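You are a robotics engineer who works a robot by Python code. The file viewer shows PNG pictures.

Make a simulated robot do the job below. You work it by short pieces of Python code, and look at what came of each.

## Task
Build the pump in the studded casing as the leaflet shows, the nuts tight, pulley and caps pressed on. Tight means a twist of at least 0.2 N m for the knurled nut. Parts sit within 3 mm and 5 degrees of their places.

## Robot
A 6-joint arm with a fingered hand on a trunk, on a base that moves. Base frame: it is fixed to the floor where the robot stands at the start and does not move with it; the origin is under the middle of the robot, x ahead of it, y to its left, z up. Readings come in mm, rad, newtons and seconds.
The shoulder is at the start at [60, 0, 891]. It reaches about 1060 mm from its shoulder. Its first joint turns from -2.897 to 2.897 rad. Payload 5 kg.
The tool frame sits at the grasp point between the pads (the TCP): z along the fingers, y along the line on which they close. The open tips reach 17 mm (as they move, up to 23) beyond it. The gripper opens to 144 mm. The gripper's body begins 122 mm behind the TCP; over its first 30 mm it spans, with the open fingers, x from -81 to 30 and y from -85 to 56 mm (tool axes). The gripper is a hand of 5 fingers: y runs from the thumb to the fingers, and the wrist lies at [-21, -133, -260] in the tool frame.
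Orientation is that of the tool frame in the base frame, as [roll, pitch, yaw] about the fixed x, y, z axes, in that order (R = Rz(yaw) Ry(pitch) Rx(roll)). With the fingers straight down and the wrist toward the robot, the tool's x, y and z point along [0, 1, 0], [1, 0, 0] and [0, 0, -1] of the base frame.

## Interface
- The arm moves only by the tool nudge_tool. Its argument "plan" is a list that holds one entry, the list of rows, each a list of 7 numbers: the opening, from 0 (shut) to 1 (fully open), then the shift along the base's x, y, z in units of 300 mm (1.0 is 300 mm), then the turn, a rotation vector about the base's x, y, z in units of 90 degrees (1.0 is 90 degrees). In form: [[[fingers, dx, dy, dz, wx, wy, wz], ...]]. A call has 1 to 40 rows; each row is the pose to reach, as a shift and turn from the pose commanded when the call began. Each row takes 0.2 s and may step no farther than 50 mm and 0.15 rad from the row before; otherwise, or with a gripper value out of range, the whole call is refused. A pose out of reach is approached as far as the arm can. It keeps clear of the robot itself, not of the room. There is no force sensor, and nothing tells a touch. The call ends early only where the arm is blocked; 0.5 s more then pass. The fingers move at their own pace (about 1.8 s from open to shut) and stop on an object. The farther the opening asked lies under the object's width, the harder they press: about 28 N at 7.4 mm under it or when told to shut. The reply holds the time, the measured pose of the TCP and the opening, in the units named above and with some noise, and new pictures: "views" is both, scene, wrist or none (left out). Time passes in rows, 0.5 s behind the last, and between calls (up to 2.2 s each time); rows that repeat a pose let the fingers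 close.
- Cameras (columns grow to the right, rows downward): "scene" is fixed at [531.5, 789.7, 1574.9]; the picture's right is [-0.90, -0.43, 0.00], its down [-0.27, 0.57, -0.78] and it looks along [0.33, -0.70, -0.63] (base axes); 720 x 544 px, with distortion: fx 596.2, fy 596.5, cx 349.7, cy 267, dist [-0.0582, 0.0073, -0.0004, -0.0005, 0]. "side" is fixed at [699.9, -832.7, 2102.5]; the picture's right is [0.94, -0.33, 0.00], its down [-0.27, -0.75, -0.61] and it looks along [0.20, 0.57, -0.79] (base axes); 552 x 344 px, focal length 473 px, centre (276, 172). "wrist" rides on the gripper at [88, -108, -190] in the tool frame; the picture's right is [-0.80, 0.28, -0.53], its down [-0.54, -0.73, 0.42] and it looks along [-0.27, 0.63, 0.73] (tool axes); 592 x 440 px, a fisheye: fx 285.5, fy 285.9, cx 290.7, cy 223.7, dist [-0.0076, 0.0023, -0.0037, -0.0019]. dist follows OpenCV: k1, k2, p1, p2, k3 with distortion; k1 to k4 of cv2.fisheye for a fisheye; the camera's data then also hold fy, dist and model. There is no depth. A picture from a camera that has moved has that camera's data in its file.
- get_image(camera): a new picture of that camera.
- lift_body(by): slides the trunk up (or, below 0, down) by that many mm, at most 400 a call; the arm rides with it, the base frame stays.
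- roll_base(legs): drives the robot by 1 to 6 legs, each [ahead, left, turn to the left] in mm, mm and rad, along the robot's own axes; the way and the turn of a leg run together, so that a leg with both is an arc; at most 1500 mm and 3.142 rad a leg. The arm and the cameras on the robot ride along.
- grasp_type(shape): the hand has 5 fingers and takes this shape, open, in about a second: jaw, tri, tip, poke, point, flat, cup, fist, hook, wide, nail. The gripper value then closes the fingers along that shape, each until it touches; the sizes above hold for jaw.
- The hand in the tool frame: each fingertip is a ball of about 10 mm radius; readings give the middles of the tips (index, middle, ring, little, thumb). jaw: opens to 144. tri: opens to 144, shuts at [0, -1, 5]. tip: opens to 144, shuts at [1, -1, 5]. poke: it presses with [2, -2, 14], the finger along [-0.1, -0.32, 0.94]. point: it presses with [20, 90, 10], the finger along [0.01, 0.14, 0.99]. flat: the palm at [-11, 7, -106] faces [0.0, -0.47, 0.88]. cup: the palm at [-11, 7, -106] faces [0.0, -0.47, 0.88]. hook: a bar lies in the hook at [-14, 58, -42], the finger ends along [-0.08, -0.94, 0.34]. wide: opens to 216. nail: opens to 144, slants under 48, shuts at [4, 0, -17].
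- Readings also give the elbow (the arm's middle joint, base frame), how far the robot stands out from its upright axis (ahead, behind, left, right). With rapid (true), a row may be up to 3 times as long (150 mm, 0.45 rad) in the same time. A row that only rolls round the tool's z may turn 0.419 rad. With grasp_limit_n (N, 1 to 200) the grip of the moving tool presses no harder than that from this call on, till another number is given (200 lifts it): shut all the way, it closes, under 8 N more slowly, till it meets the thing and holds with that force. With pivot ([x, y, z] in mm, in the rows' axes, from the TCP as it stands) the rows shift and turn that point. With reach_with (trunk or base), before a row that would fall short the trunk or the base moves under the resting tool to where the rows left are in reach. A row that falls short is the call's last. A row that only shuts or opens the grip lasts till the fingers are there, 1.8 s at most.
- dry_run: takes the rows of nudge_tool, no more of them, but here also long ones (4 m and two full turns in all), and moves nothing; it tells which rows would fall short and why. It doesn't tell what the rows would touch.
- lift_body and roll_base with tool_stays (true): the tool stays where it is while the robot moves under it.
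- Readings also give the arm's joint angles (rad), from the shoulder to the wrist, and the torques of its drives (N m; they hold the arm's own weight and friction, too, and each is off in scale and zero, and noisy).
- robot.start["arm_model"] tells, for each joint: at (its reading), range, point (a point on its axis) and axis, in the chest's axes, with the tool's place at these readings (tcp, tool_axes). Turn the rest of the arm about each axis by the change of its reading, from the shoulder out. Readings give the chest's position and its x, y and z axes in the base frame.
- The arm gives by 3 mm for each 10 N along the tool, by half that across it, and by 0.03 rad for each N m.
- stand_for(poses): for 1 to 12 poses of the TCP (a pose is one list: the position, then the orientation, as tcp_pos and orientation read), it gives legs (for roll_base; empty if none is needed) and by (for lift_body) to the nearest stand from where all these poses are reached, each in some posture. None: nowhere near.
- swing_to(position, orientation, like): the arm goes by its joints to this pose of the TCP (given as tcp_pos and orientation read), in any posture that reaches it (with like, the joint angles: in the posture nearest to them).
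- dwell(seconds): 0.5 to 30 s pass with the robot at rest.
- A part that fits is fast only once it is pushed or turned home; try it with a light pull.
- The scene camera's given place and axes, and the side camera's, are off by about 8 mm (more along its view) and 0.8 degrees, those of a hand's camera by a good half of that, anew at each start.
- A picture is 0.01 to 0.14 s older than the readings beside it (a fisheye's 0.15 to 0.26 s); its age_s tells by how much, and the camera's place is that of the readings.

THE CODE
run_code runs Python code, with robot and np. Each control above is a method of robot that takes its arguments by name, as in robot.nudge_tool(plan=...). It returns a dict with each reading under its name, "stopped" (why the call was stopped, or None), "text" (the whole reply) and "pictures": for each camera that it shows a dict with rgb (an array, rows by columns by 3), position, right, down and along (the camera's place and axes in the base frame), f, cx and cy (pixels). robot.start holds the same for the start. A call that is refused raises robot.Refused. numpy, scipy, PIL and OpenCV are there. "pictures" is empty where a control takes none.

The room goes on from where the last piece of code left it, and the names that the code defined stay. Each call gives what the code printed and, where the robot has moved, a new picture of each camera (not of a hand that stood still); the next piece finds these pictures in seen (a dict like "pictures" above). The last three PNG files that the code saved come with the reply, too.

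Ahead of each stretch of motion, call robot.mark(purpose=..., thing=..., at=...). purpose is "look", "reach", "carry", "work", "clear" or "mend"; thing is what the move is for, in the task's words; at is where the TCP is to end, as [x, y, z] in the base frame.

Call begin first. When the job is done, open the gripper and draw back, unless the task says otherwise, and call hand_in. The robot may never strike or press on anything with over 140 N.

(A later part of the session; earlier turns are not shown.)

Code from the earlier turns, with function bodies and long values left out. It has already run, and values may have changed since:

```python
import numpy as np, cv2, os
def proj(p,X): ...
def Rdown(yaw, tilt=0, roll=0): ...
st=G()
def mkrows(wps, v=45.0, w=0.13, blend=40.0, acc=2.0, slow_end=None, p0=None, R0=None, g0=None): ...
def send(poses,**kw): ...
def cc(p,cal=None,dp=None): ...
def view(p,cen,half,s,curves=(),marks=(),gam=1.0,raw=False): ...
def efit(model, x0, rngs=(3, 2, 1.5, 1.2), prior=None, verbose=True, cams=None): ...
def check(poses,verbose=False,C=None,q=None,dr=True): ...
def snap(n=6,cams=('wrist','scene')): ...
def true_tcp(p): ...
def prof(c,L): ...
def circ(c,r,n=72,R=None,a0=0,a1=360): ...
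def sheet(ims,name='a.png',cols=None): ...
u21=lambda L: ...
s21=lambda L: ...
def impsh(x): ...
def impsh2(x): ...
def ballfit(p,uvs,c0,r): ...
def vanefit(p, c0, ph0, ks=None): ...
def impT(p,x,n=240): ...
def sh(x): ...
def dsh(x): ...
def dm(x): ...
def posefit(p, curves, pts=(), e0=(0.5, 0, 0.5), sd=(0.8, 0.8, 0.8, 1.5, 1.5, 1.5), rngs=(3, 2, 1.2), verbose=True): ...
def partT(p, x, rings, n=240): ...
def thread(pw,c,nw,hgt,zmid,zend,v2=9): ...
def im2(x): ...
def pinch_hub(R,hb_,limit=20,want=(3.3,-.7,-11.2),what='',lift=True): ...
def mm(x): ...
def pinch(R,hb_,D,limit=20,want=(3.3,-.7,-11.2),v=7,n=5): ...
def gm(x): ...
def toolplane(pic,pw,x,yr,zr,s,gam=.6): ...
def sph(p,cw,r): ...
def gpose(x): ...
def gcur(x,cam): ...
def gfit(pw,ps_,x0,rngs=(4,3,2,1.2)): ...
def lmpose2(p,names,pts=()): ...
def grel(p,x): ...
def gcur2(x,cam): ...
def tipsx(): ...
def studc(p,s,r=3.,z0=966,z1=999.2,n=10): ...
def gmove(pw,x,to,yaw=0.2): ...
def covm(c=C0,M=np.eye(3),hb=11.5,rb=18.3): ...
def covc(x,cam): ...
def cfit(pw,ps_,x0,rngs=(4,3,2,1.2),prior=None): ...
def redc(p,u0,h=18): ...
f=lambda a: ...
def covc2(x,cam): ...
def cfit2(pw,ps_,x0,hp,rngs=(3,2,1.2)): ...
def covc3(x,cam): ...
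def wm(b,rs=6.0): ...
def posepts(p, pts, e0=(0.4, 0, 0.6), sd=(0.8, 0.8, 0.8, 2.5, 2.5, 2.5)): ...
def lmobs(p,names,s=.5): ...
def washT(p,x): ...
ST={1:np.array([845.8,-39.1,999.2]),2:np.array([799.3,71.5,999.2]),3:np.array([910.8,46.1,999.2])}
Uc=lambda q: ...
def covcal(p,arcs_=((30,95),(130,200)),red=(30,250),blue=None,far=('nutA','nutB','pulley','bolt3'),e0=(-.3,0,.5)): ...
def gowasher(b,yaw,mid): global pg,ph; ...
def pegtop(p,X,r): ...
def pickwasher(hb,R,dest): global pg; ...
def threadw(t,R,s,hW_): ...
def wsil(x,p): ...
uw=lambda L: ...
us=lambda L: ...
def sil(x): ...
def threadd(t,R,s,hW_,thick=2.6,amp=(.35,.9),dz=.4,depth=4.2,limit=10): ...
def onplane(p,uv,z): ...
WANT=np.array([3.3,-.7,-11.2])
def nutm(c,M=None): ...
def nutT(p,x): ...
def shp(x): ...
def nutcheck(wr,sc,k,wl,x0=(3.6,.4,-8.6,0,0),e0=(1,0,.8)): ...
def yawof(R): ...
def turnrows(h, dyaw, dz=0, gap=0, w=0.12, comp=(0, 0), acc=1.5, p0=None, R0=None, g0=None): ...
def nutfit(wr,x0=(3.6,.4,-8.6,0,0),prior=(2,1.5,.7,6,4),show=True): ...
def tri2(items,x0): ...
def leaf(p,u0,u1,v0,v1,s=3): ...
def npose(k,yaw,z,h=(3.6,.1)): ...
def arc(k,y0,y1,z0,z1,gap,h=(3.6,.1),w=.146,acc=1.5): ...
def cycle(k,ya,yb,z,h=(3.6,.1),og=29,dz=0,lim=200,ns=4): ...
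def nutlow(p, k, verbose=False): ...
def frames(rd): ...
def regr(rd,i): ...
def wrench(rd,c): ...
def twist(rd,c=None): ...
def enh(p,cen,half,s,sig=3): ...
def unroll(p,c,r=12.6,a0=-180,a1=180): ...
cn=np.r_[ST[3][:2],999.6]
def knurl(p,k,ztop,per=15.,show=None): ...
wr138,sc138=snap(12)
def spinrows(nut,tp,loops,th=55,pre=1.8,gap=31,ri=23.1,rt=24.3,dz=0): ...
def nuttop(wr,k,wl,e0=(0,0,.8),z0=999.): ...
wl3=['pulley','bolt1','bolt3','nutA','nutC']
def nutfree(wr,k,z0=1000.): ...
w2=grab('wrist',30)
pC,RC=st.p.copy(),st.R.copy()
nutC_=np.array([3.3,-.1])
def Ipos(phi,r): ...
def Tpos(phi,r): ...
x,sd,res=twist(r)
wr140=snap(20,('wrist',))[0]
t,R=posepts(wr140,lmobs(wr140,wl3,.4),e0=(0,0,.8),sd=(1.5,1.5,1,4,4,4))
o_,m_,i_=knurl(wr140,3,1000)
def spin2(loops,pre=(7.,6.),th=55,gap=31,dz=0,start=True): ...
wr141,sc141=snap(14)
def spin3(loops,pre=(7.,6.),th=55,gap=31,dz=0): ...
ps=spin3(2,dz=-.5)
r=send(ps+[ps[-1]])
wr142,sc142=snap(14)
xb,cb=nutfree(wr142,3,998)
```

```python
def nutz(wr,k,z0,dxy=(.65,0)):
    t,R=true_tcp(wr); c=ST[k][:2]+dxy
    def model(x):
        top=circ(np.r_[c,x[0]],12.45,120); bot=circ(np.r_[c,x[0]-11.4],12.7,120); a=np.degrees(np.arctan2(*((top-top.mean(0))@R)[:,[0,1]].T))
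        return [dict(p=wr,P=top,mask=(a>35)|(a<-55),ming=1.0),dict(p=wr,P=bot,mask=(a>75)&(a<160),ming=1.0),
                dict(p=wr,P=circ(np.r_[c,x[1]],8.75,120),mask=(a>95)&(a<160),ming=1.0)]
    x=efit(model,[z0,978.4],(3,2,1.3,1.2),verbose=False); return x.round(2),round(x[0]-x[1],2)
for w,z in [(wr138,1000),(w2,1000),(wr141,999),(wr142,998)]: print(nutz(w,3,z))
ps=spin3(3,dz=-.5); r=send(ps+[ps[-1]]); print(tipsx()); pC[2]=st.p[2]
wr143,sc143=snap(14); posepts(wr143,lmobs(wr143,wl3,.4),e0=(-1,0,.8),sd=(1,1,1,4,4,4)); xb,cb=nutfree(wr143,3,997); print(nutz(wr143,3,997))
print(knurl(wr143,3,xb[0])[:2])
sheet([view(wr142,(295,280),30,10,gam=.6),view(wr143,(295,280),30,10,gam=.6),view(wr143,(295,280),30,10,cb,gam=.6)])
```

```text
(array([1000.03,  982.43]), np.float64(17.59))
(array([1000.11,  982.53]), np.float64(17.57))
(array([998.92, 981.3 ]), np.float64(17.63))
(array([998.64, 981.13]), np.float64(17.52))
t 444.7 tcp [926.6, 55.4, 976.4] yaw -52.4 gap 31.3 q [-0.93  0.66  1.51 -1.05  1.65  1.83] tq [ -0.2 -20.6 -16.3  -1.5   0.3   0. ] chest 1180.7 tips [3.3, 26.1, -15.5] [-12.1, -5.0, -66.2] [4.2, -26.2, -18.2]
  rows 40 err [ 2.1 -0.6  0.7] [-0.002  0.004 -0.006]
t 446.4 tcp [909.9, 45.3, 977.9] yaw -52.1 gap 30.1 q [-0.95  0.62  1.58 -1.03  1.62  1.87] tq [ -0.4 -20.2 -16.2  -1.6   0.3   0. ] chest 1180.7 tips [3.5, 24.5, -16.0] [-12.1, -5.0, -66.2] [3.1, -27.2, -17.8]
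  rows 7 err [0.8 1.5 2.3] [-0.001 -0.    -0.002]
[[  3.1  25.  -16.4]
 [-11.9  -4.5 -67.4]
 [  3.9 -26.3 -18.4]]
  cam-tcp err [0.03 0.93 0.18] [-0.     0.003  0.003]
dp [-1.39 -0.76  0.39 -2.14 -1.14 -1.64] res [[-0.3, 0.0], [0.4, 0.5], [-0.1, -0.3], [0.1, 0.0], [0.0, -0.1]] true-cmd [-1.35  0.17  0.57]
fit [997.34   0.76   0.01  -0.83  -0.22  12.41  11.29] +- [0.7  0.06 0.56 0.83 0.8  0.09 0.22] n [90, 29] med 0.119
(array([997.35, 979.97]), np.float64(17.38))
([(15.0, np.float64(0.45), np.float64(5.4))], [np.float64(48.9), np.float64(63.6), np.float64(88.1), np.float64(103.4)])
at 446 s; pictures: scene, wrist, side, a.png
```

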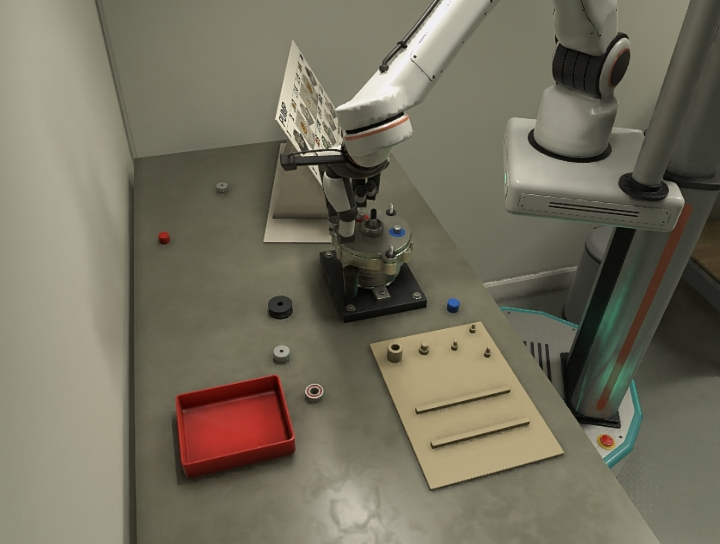

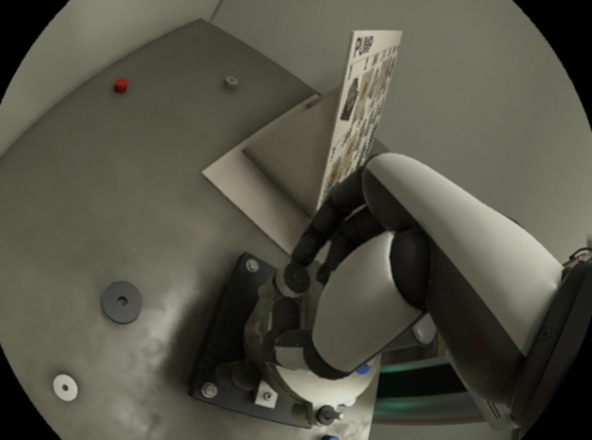

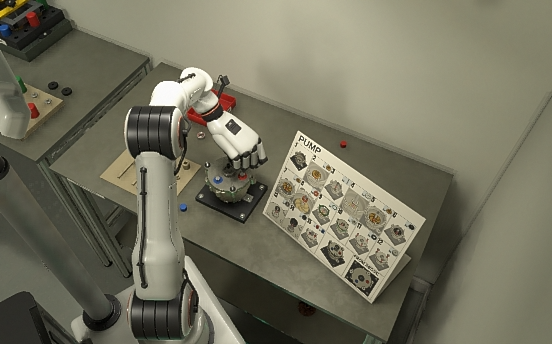

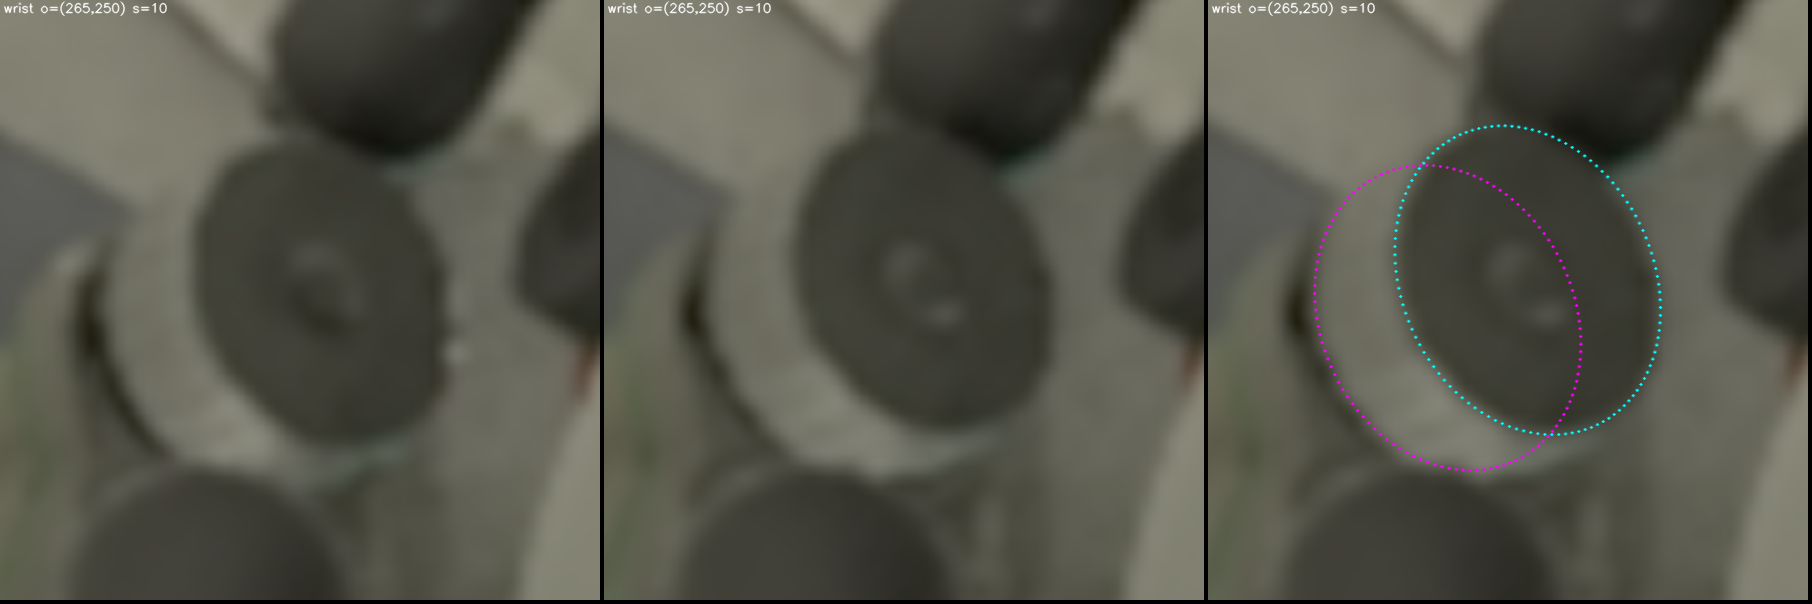

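```python
zs=[997.35]
for it in range(3):
    ps=spin3(2,dz=-.3,pre=(7.5,6.5)); r=send(ps+[ps[-1]]); pC[2]=st.p[2]
    w=snap(14,('wrist',))[0]; posepts(w,lmobs(w,wl3,.4),e0=(-1,0,.8),sd=(1,1,1,4,4,4)); xb,cb=nutfree(w,3,zs[-1]-.6); z=nutz(w,3,zs[-1]-.6)[0][0]; kn=knurl(w,3,xb[0])[:2]; print('Z',z,kn)
    globals()[f'wr{144+it}']=w; z=(z+xb[0])/2; zs.append(z)
    if zs[-2]-z<.4: break
print(zs)
sheet([view(wr143,(295,280),30,10,gam=.6),view(w,(295,280),30,10,gam=.6),view(w,(295,280),30,10,cb,gam=.6)])
```

```text
t 453.2 tcp [909.7, 43.6, 974.5] yaw -52.1 gap 31.8 q [-0.95  0.62  1.58 -1.03  1.62  1.87] tq [ -0.  -20.3 -15.8  -1.4   0.4   0. ] chest 1180.7 tips [3.3, 25.5, -16.2] [-12.1, -5.0, -66.2] [3.1, -27.2, -17.8]
  rows 33 err [ 0.6 -0.2 -0.8] [-0.001 -0.    -0.002]
  cam-tcp err [1.25 0.89 0.53] [-0.     0.003  0.002]
dp [-3.69 -1.21 -0.33 -2.84 -1.16  0.61] res [[0.1, -0.1], [0.4, 1.0], [-2.2, -1.2], [0.1, 0.6], [0.0, -0.1]] true-cmd [-2.45 -0.32  0.2 ]
fit [997.51   1.45   0.01   0.29  -1.98  12.52  11.15] +- [0.67 0.06 0.52 0.71 0.89 0.09 0.21] n [90, 29] med 0.112
Z 997.29 ([(15.0, np.float64(0.86), np.float64(6.3))], [np.float64(55.6), np.float64(72.6), np.float64(92.8), np.float64(109.3)])
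[997.35, np.float64(997.397620936893)]
at 453 s; pictures: scene, wrist, side, a.png
```

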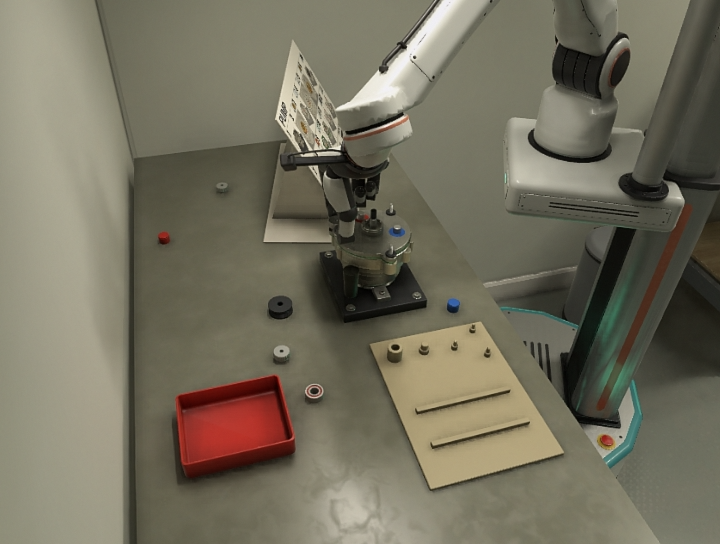

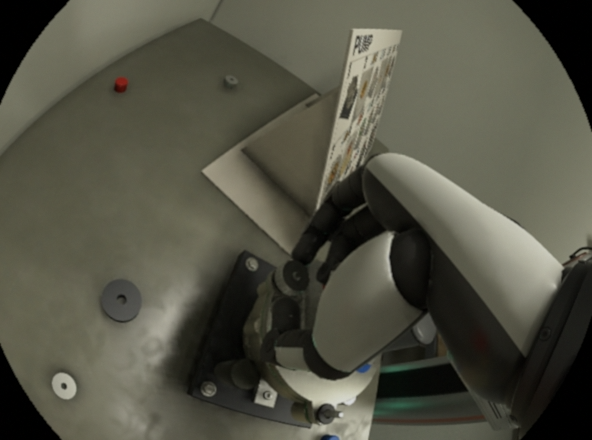

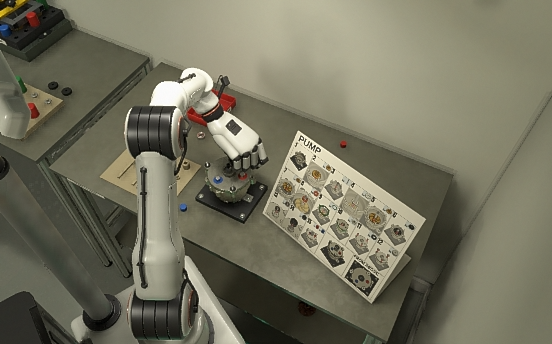

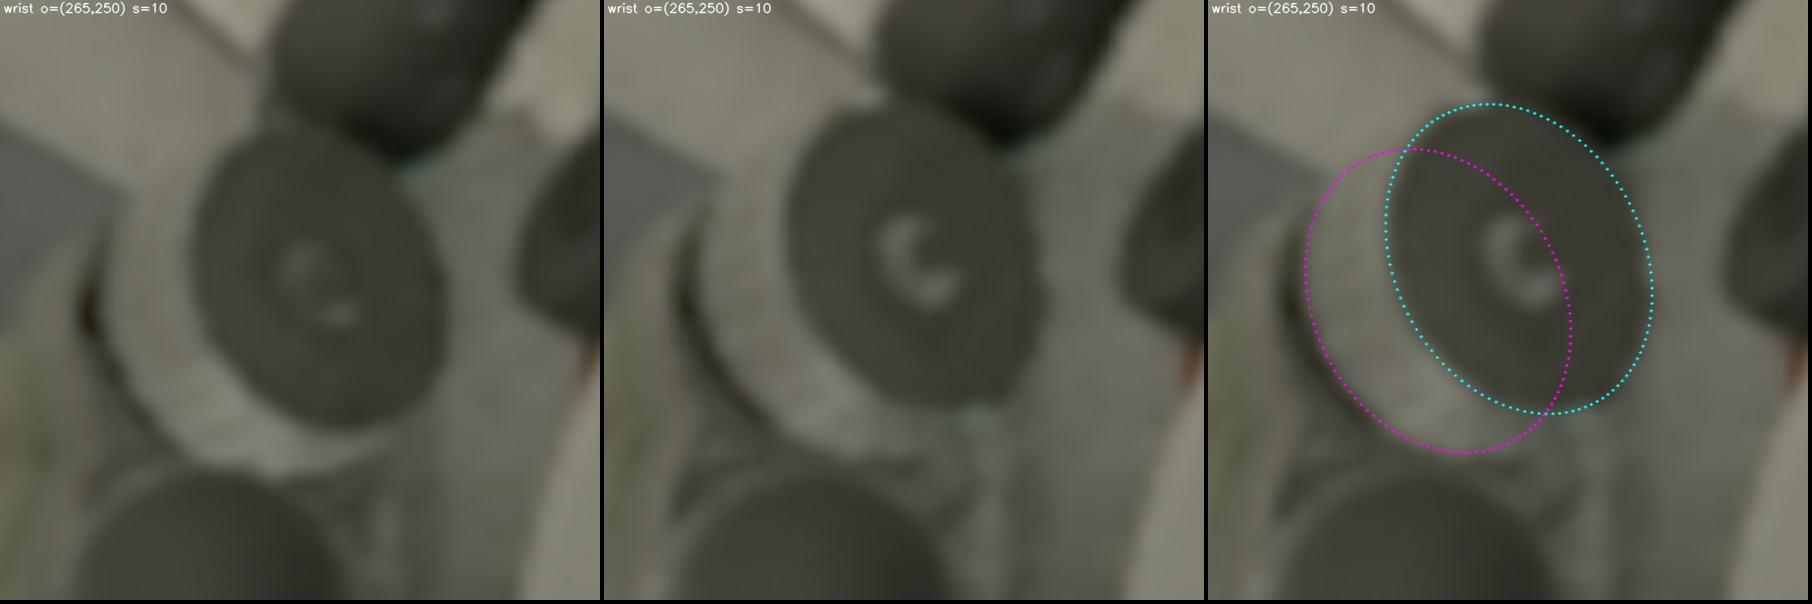

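```python
import io,contextlib
def quiet(f,*a,**k):
    with contextlib.redirect_stdout(io.StringIO()): return f(*a,**k)
def pose2(w,wl,e0=(-.5,0,.8),sd=(1.2,1.2,1,4,4,4),extra=()):
    quiet(posepts,w,lmobs(w,wl,.4)+list(extra),e0=e0,sd=sd); quiet(posepts,w,lmobs(w,wl,.4)+list(extra),e0=e0,sd=sd); return posepts(w,lmobs(w,wl,.4)+list(extra),e0=e0,sd=sd)
for w,z in [(wr138,1000),(w2,1000),(wr141,999),(wr142,998),(wr143,997.3),(wr144,996.6)]:
    pose2(w,wl3); xb,_=quiet(nutfree,w,3,z); print('   ',xb.round(2),nutz(w,3,z)[0][0])
sheet([view(w,np.r_[ST[3][:2],990],26,9,[circ(np.r_[ST[3][:2]+[.65,0],978.4],8.75),circ(np.r_[ST[3][:2]+[.65,0],999.2],1.5,16)],gam=.55) for w in (w2,wr141,wr142,wr143,wr144)],cols=3)
```

```text
dp [-0.44 -1.14  0.16 -2.04 -1.78  1.59] res [[-0.3, 0.0], [0.5, 0.4], [0.0, -0.3], [0.1, 0.0], [-0.1, -0.2]] true-cmd [-0.74 -0.13  1.23]
    [1000.09    0.55    0.05    0.63   -0.87   12.45   11.52] 1000.09
dp [-0.33 -0.19 -2.05 -0.7  -0.24  1.53] res [[0.1, -0.2], [0.2, 0.7], [-0.3, -0.2], [0.1, 0.1], [-0.2, -0.1]] true-cmd [-0.76 -0.47  0.99]
    [1000.54    0.76   -0.03    0.53   -1.23   12.44   11.39] 1000.6
dp [-1.46 -0.56  0.41 -2.51 -1.19 -0.99] res [[-0.2, 0.0], [0.4, 0.5], [-0.1, -0.4], [0.1, 0.0], [0.0, -0.1]] true-cmd [-2.1  -0.6   0.61]
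    [999.06   0.54   0.12   1.11  -0.62  12.38  11.53] 999.0
dp [-0.04 -1.35 -0.72 -0.93 -0.15 -1.53] res [[0.0, -0.2], [0.3, 0.7], [-0.2, -0.2], [0.1, 0.1], [-0.1, -0.0]] true-cmd [-0.3  -0.97  0.48]
    [998.26   0.75  -0.07   0.24  -2.98  12.45  10.97] 998.7
dp [-1.39 -0.82  0.39 -1.92 -1.24 -1.66] res [[-0.2, 0.0], [0.4, 0.5], [-0.1, -0.3], [0.1, 0.0], [0.0, -0.1]] true-cmd [-1.36  0.11  0.57]
    [997.41   0.75   0.01  -0.83  -0.23  12.41  11.28] 997.43
dp [-4.   -1.31 -0.05 -1.6  -1.2   0.54] res [[0.2, -0.4], [0.2, 0.8], [-0.4, -0.1], [0.1, 0.2], [-0.1, -0.2]] true-cmd [-2.75 -0.42  0.48]
    [997.95   1.15   0.     0.29  -2.04  12.51  11.13] 997.92
at 453 s; pictures: a.png
```

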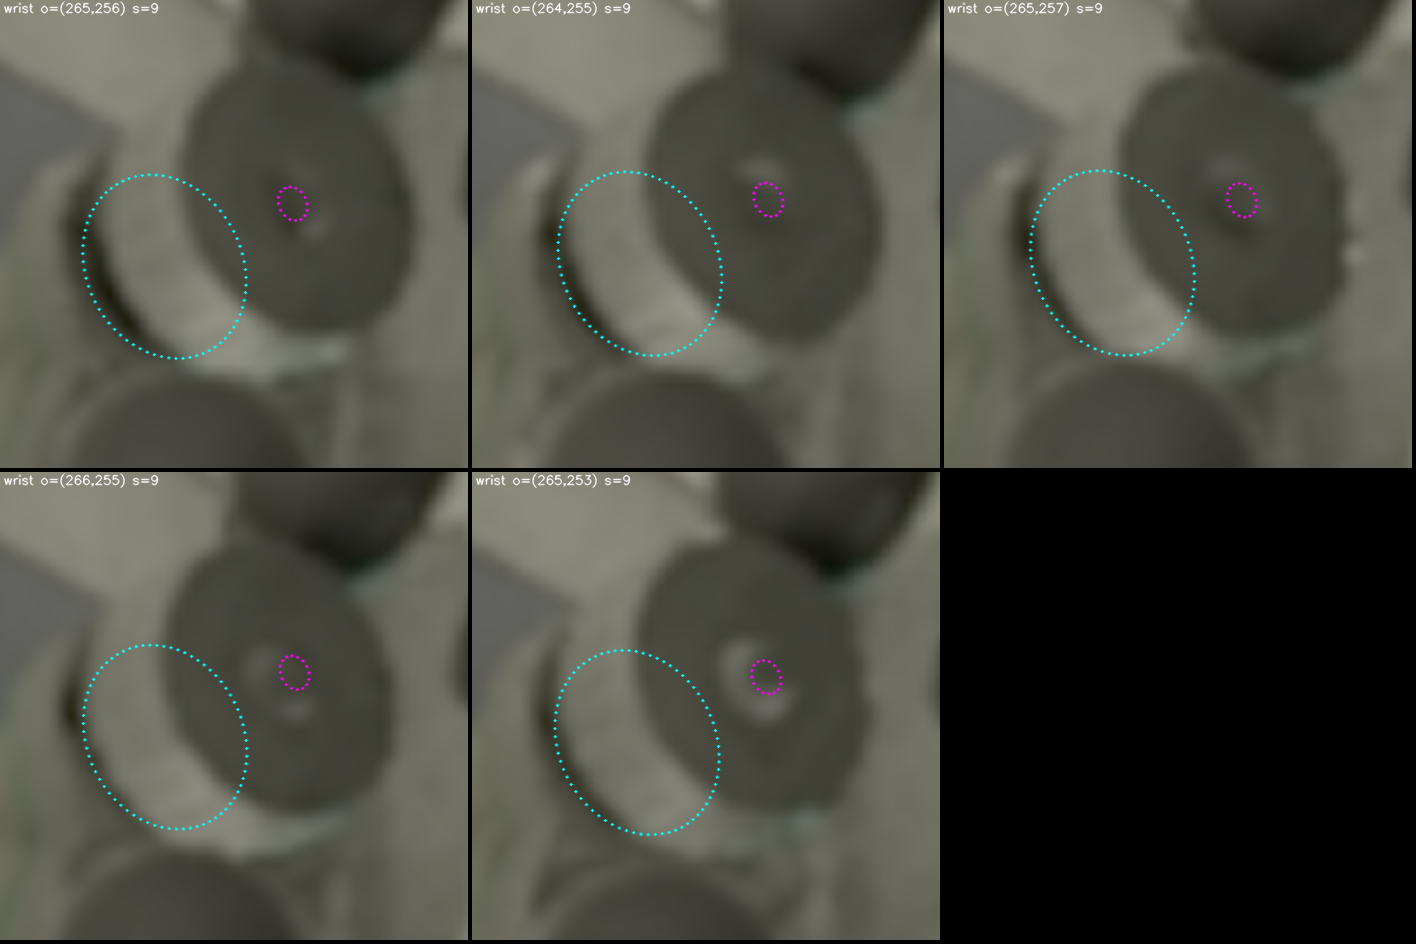

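```python
def ortho_f(p,c,z,half,s=5):
    g=np.arange(-half,half,1/s); X,Y=np.meshgrid(c[0]+g,c[1]-g); uv=proj(cc(p),np.stack([X,Y,np.full_like(X,z)],-1).reshape(-1,3)).reshape(*X.shape,2).astype(np.float32)
    return cv2.remap(p['f32'],uv[...,0],uv[...,1],cv2.INTER_CUBIC)
ims=[]
for w in (w2,wr141,wr142,wr143,wr144):
    a=ortho_f(w,ST[3][:2]+[-5,-5],978.4,45,6); im=(255*np.clip(a/160,0,1)**.7).astype(np.uint8).copy()
    for v in range(0,540,60): cv2.line(im,(v,0),(v,6),(0,255,255),1); cv2.line(im,(0,v),(6,v),(0,255,255),1)
    ims.append(im)
sheet(ims,cols=3)
```

```text
at 453 s; pictures: a.png
```

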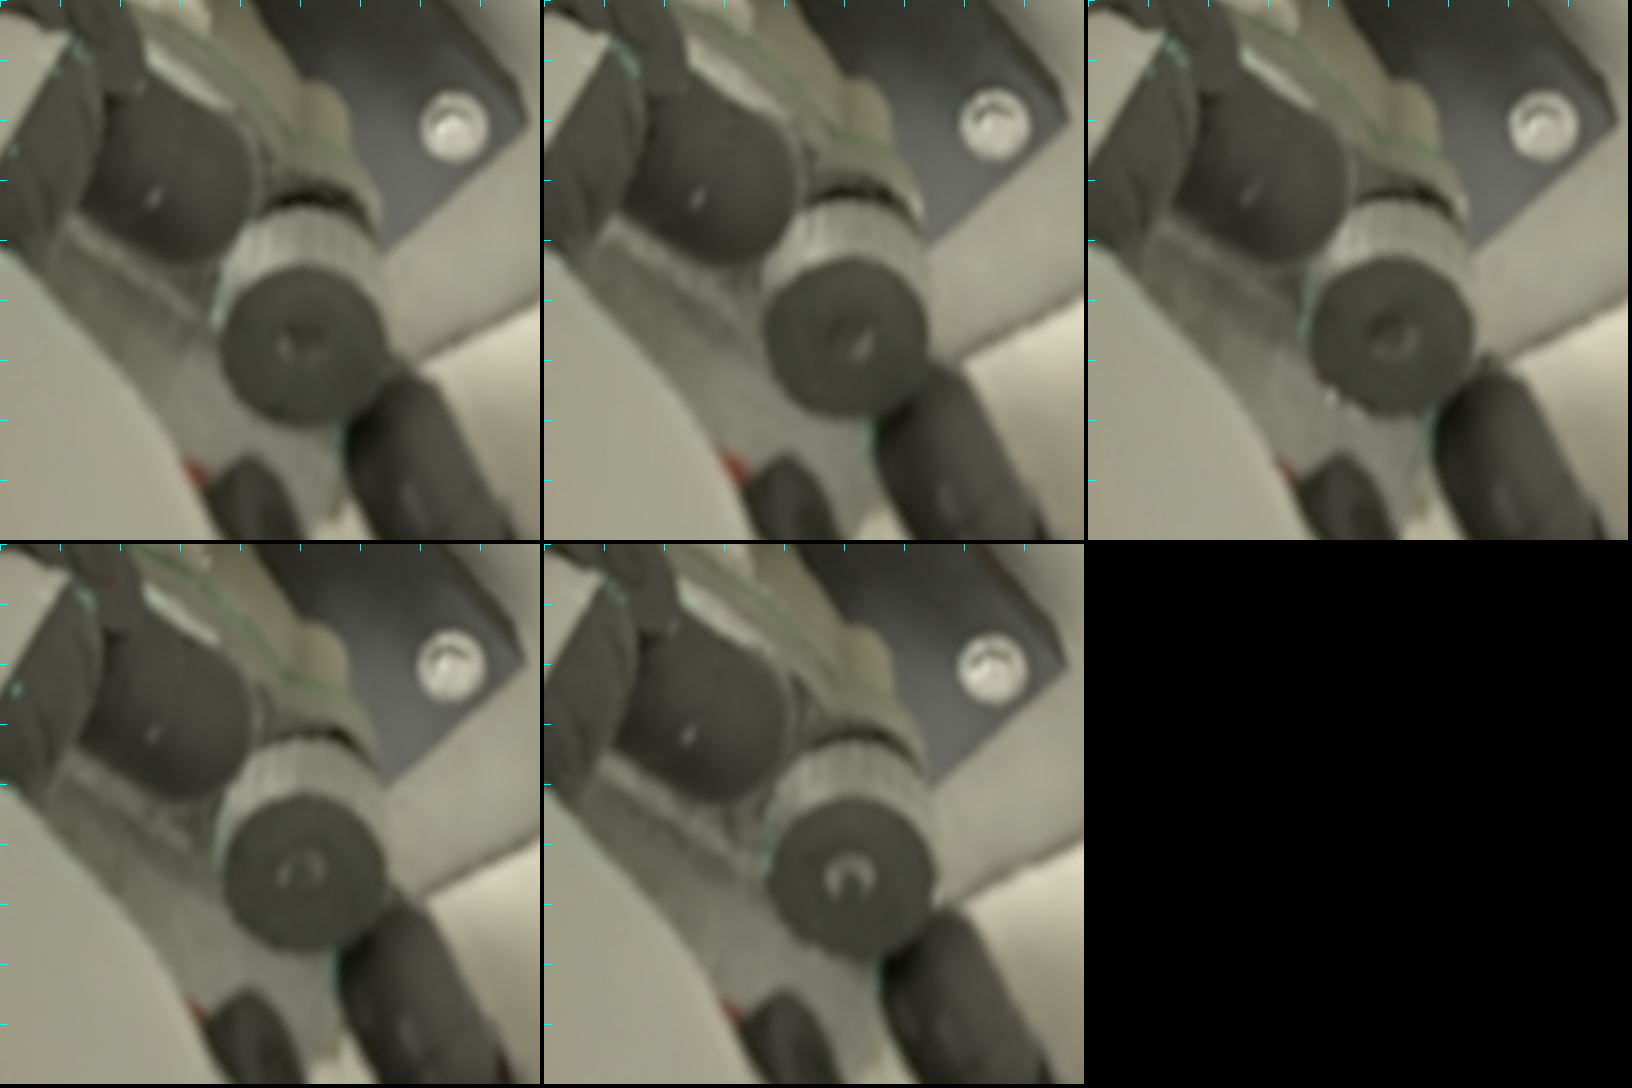

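```python
import matplotlib
def prof(w,k,z,r,a_half=20,span=(-6,6),dxy=(.65,0)):
    # radial profile around ring (r,z) on the side facing the camera
    c=ST[k][:2]+dxy; d=cc(w)['position'][:2]-c; a0=np.degrees(np.arctan2(d[1],d[0])); zs=np.arange(span[0],span[1],.05); out=[]
    for dz in zs:
        uv=proj(cc(w),circ(np.r_[c,z+dz],r,11,None,a0-a_half,a0+a_half)).astype(np.float32); out.append(cv2.remap(w['f32'],uv[None,:,0],uv[None,:,1],cv2.INTER_CUBIC)[0].mean(0))
    return z+zs,np.array(out)
from scipy.ndimage import gaussian_filter1d as gf
for w in (wr138,w2,wr141,wr142,wr143,wr144):
    z,p_=prof(w,3,998,12.45,span=(-5,6)); g=np.gradient(gf(p_.mean(1),8)); i=np.argmin(g); ztop=z[i]
    z,p_=prof(w,3,986.5,12.7,span=(-4,5)); g=np.gradient(gf(p_.mean(1),8)); i=np.argmax(g); zlow=z[i]
    z,p_=prof(w,3,969,12.7,span=(-8,8),a_half=15); gr=gf(p_[:,1]-(p_[:,0]+p_[:,2]*.3)/1.3,12); i=np.argmax(gr); zg=z[i]
    print(round(ztop,2),round(zlow,2),round(zg,2),' diff',round(ztop-zg,2),round(zlow-zg,2))
```

```text
Traceback (most recent call last):
  File "code268", line 1, in <module>
    import matplotlib
ModuleNotFoundError: No module named 'matplotlib'
at 453 s; pictures: none, as the robot has not moved
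```

```python
def prof(w,k,z,r,a_half=20,span=(-6,6),dxy=(.65,0)):
    c=ST[k][:2]+dxy; d=cc(w)['position'][:2]-c; a0=np.degrees(np.arctan2(d[1],d[0])); zs=np.arange(span[0],span[1],.05); out=[]
    for dz in zs:
        uv=proj(cc(w),circ(np.r_[c,z+dz],r,11,None,a0-a_half,a0+a_half)).astype(np.float32); out.append(cv2.remap(w['f32'],uv[None,:,0],uv[None,:,1],cv2.INTER_CUBIC)[0].mean(0))
    return z+zs,np.array(out)
from scipy.ndimage import gaussian_filter1d as gf
def relz(w,k=3):
    z,p_=prof(w,k,998,12.45,span=(-5,6)); g=np.gradient(gf(p_.mean(1),12)); i=np.argmin(g); ztop=z[i]
    z,p_=prof(w,k,986.5,12.7,span=(-4,5)); g=np.gradient(gf(p_.mean(1),12)); i=np.argmax(g); zlow=z[i]
    z,p_=prof(w,k,972,12.7,span=(-8,8),a_half=15); gr=gf(p_[:,1]/p_[:,0],14); i=np.argmax(gr); zg=z[i]
    print(round(ztop,2),round(zlow,2),round(zg,2),' diff',round(ztop-zg,2),round(zlow-zg,2))
for w in (wr138,w2,wr141,wr142,wr143,wr144): relz(w)
```

```text
1000.15 988.4 971.2  diff 28.95 17.2
1000.95 989.1 972.2  diff 28.75 16.9
999.25 987.35 971.35  diff 27.9 16.0
998.95 987.3 971.85  diff 27.1 15.45
997.5 986.15 971.55  diff 25.95 14.6
998.25 986.8 972.25  diff 26.0 14.55
at 453 s; pictures: none, as the robot has not moved
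```

```python
zT=975.8; HP=(3.3,0.)
back=arc(3,-52,-18,st.p[2],zT,31,HP); pa,Ra,_=back[-1]; check(back)
robot.mark(purpose="work",thing="knurled nut",at=list(npose(3,-80,zT,HP)[0]))
r=send(back+[(pa,Ra,0)]*5,grasp_limit_n=200); print(tipsx().tolist(),twist(r)[0].round(2))
TL_=[]
def tstep(k,y1,wl,z=None,h=HP,w=.1,ztop=997.1):
    y0=yawof(st.R); z=st.p[2] if z is None else z
    if abs(y1-y0)>.1: fw=arc(k,y0,y1,st.p[2],z,0,h,w=w,acc=1); r=send(fw)
    r=st.last; tp=tipsx(); x,sd,res=twist(r,np.r_[ST[k][:2],993])
    w_=snap(16,('wrist',))[0]; quiet(pose2,w_,wl); kn=knurl(w_,k,ztop); t,R=true_tcp(w_)
    print('yaw',round(y1,1),'true',round(yawof(R),1),'tips',tp[[0,2]].tolist(),'F',(R.T@x[:3]).round(1),'Mz',x[5].round(2),'knurl',[round(float(v),1) for v in kn[0][0][1:]],[float(m) for m in kn[1]],'stud',(R.T@(ST[k]-t))[:2].round(1))
    TL_.append((y1,w_,kn[2])); return w_
wlA=['pulley','bolt3','nutA']
tstep(3,-18,wlA); tstep(3,-40,wlA+['bolt1'])
sheet([view(w,(293,280),30,10,gam=.6) for _,w,_ in TL_]+[np.vstack([i[:,:480] for _,_,i in TL_])])
```

```text
n 6 min clear [206  49 238] max dq 0.1 min|q6| 1.15 q end [-0.96  0.43  0.    1.88 -1.12  1.15  1.74]
every row is in reach
t 456.7 tcp [909.4, 43.4, 980.6] yaw -18.2 gap 18.5 q [-0.96  0.43  1.88 -1.12  1.16  1.73] tq [ -2.5 -14.4 -14.2  -0.8  -0.3   0. ] chest 1179.9 tips [4.3, 21.9, -15.4] [-11.5, -4.3, -65.4] [3.1, -21.1, -17.5]
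  rows 11 err [0.4 0.1 4.8] [ 0.002 -0.    -0.003]
[[4.0, 22.9, -15.2], [-12.0, -3.5, -66.2], [3.0, -18.9, -17.2]] [-1.84  2.3  -6.48  0.01 -0.11 -0.08]
  cam-tcp err [ 1.85 -0.47  5.19] [0.002 0.001 0.001]
yaw -18 true -18.0 tips [[4.0, 22.9, -15.2], [3.0, -18.9, -17.2]] F [ 1.6 -2.5  6.5] Mz -0.08 knurl [2.2, 4.4] [83.3, 100.3, 116.0, 138.8] stud [ 3.  -1.2]
t 458.1 tcp [910.4, 45.1, 988.1] yaw -40.2 gap 5.2 q [-0.96  0.54  1.68 -1.07  1.47  1.83] tq [ -0.8 -10.3  -9.2   0.7  -0.5  -0.3] chest 1180.7 tips [6.0, 7.2, -18.4] [-11.9, -5.2, -67.7] [2.7, -11.1, -20.0]
  rows 5 err [ 1.7  1.2 12.3] [ 0.009 -0.012 -0.003]
  cam-tcp err [ 2.59  1.68 13.51] [ 0.009 -0.012  0.004]
yaw -40 true -40.0 tips [[5.9, 8.5, -19.2], [3.2, -10.2, -19.2]] F [ 0.3 -2.3 18.3] Mz 0.06 knurl [2.4, 1.5] [66.5, 82.8, 100.0, 128.5] stud [2.3 0. ]
at 458 s; pictures: scene, wrist, side, a.png
```

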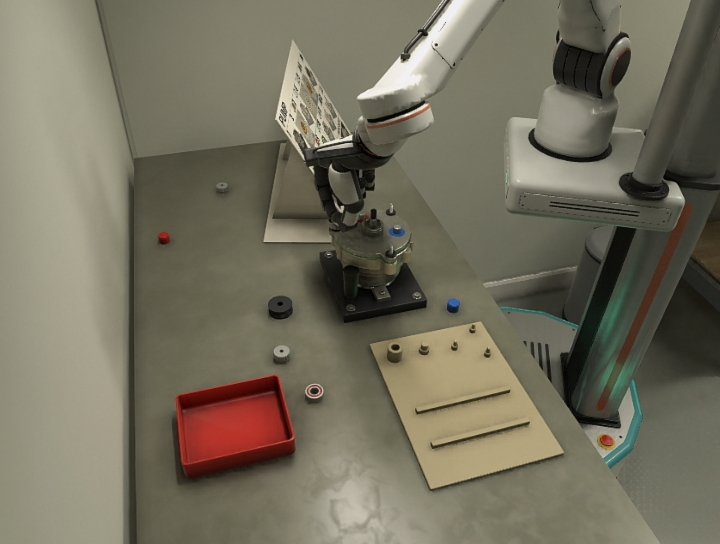

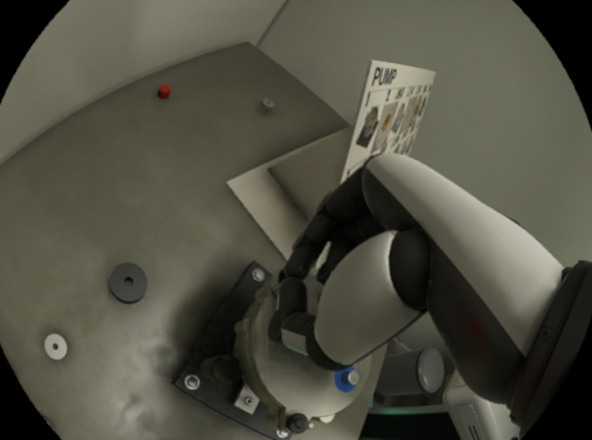

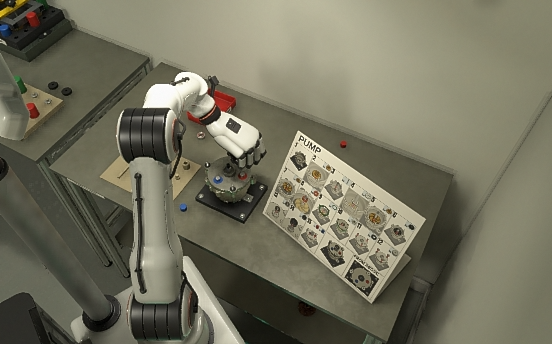

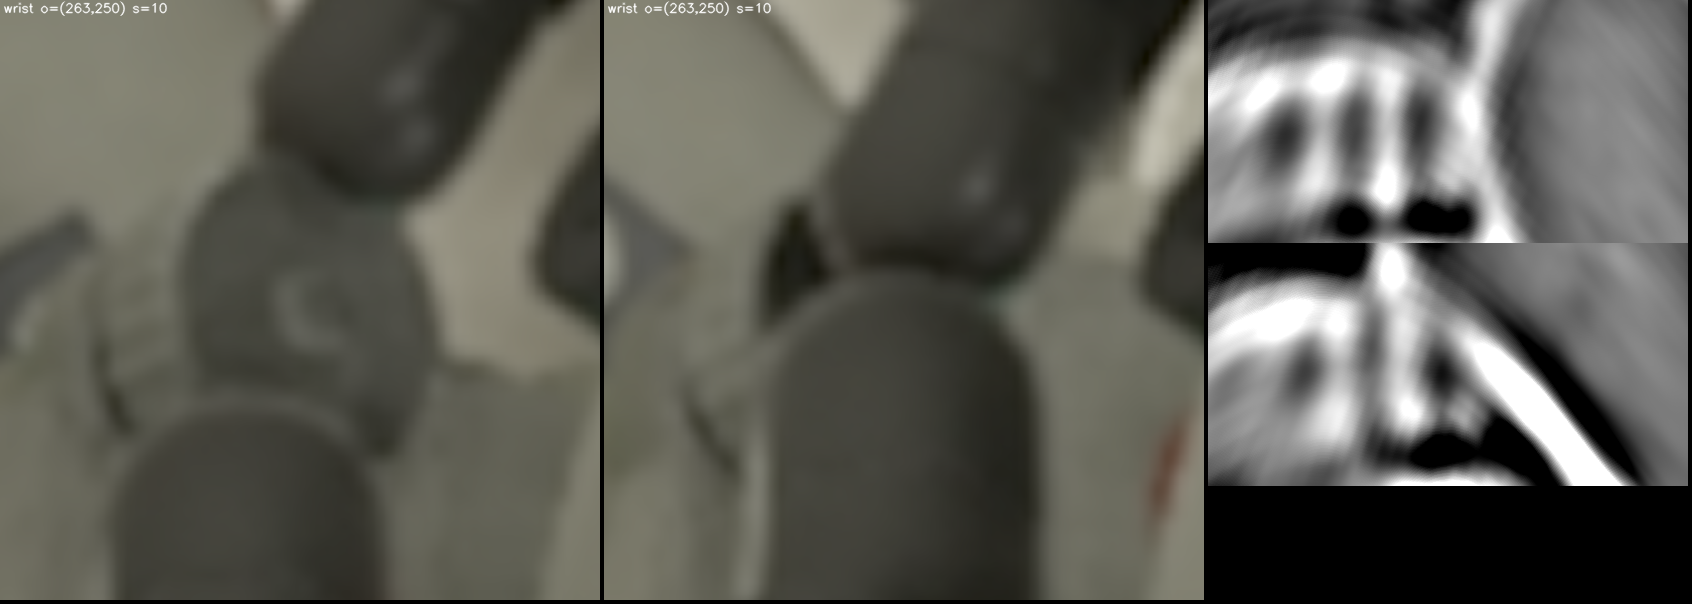

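```python
robot.mark(purpose="mend",thing="knurled nut",at=list(npose(3,-10,986.3)[0]))
HE=(3.5,.3)
p1,R1=npose(3,-40,989,HE)
back=arc(3,-40,-10,989,986.2,30,HE); pa,Ra,_=back[-1]
r=send([(npose(3,-40,984,HE)[0],R1,8),(p1,R1,20),(p1,R1,30)]+back); print(tipsx().tolist())
robot.mark(purpose="work",thing="knurled nut",at=list(npose(3,-100,986.2,HE)[0]))
r=send([(pa,Ra,0)]*5,grasp_limit_n=200)
TL_=[]; tstep(3,-10,wlA,h=HE)
sheet([view(w,(293,280),30,10,gam=.6) for _,w,_ in TL_]+[np.vstack([i[:,:480] for _,_,i in TL_])])
```

```text
t 461.0 tcp [908.6, 43.4, 988.1] yaw -10.1 gap 30.2 q [-0.96  0.37  1.94 -1.14  1.06  1.68] tq [ -0.4 -17.  -17.1  -1.5   0.2   0. ] chest 1180.2 tips [3.5, 25.2, -16.6] [-12.7, -4.7, -67.2] [3.7, -25.6, -16.7]
  rows 9 err [-0.3  0.3  1.9] [-0.004 -0.006 -0.001]
[[3.4, 25.9, -15.8], [-13.1, -4.7, -66.8], [3.5, -25.9, -16.8]]
t 463.4 tcp [909.9, 45.5, 989.6] yaw -10.4 gap 0.1 q [-0.95  0.37  1.93 -1.14  1.06  1.67] tq [ -1.7 -14.1 -13.5  -0.8   0.1  -0.1] chest 1180.2 tips [5.8, 7.8, -17.8] [-11.9, -3.8, -68.3] [3.3, -9.1, -18.9]
  rows 5 err [1.  2.4 3.4] [-0.    -0.002 -0.006]
  cam-tcp err [-0.12  1.32  4.38] [-0.001  0.     0.   ]
yaw -10 true -10.0 tips [[6.2, 7.1, -17.8], [2.5, -8.5, -18.8]] F [-0.6 -2.   5.4] Mz -0.04 knurl [1.8, 7.4] [102.1, 119.1, 139.1] stud [ 2.  -0.6]
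at 463 s; pictures: scene, wrist, side, a.png
```

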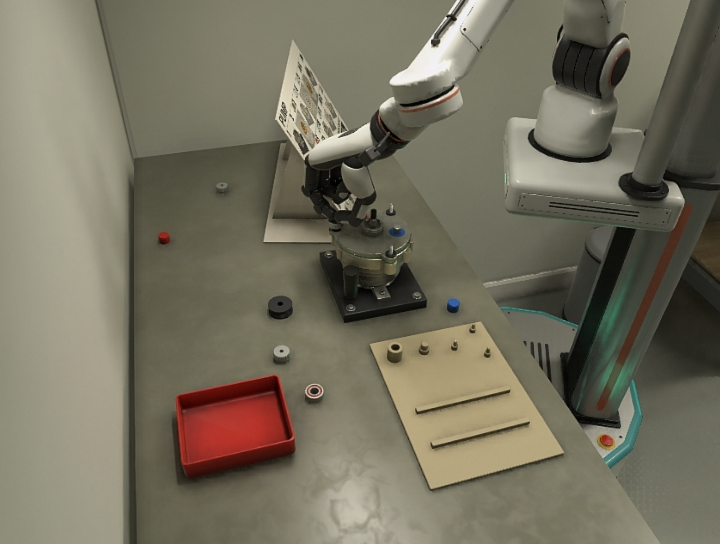

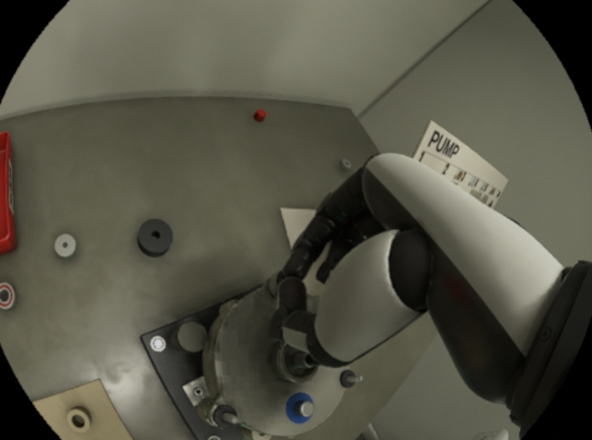

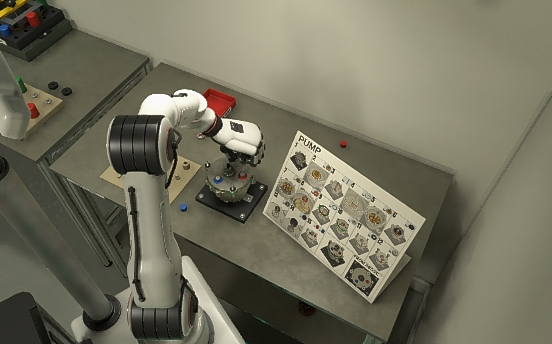

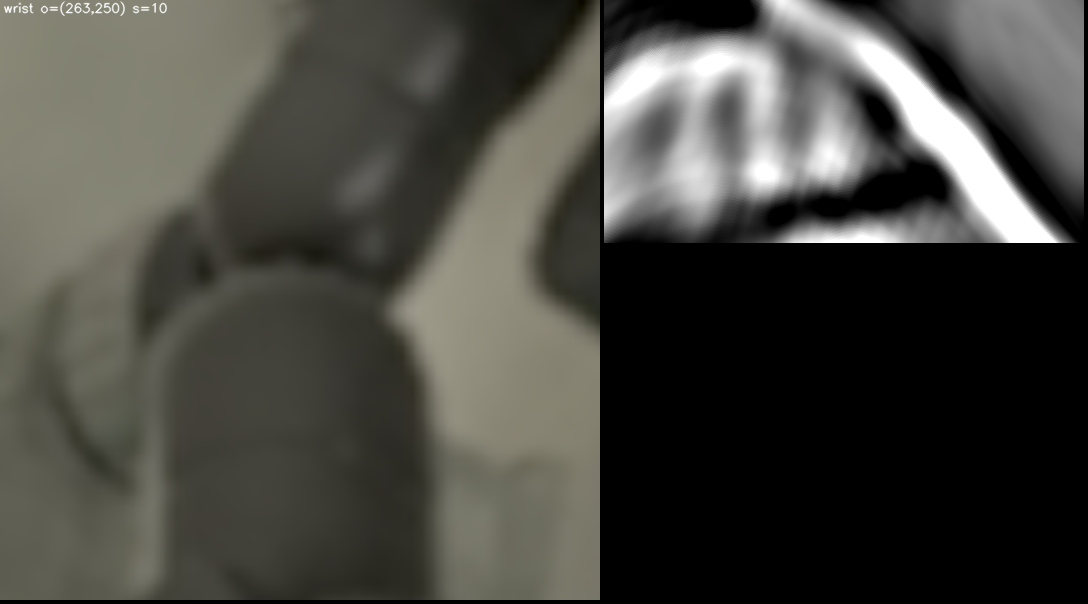

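```python
nA=np.array([903.95,252.85,875.5]); Rg=Rdown(-20); pg=nA-Rg@WANT-[.8,0,.6]; Rr=st.R.copy(); pl=st.p.copy()
ps=mkrows([(pl+[0,0,24],None,20),(np.array([906,135,1008.]),Rdown(-14),33),(pg+[1,-8,70],Rg,33),(pg,Rg,33)],v=40,blend=[10,45,30],slow_end=(14,9),acc=2.5,g0=8)
check(ps); print(np.array([p for p,_,_ in ps]).round(0).tolist())
robot.mark(purpose="reach",thing="knurled nut",at=list(pg))
r=send(ps+[ps[-1]],grasp_limit_n=20)
wr147,sc147=snap(8); print(tipsx())
t,R=pose2(wr147,['pulley','bear'],e0=(.8,0,.6),sd=(.8,.8,.8,2,2,2))
sheet([view(wr147,nA,30,9,nutm(nA),gam=.7),view(sc147,[910,46,992],18,15,gam=.7),view(sc147,[910,46,992],18,15,nutm(np.r_[ST[3][:2],997.1]),gam=.7)]); print(nutlow(sc147,3))
```

```text
n 13 min clear [210  50 172] max dq 0.18 min|q6| 1.07 q end [-1.07  1.14  0.    0.94 -1.11  1.46  1.56]
every row is in reach
[[909.0, 43.0, 993.0], [909.0, 52.0, 1010.0], [907.0, 89.0, 1009.0], [906.0, 128.0, 1003.0], [905.0, 164.0, 988.0], [905.0, 196.0, 965.0], [904.0, 227.0, 942.0], [903.0, 243.0, 913.0], [903.0, 246.0, 892.0], [903.0, 248.0, 879.0], [903.0, 249.0, 871.0], [903.0, 249.0, 865.0], [903.0, 250.0, 864.0]]
t 466.4 tcp [903.3, 249.5, 863.3] yaw -20.0 gap 32.4 q [-1.07  1.13  0.96 -1.11  1.45  1.57] tq [ -0.8 -25.8 -18.4  -1.9  -0.   -0. ] chest 1179.9 tips [2.5, 26.8, -16.5] [-12.0, -4.6, -65.9] [2.9, -27.1, -17.8]
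  rows 14 err [ 0.6 -0.  -0.4] [-0.001 -0.002 -0.001]
  cam-tcp err [-0.43 -0.    0.6 ] [ 0.001 -0.004  0.   ]
[[  3.2  27.9 -16.3]
 [-11.9  -4.9 -66.3]
 [  3.3 -27.5 -18.3]]
dp [ 0.18 -0.25 -0.21  0.64  0.64  7.75] res [[-4.7, -0.2], [0.3, 0.3]] true-cmd [-0.25 -0.25  0.39]
(np.float64(996.96), np.float64(986.59))
at 466 s; pictures: scene, wrist, side, a.png
```

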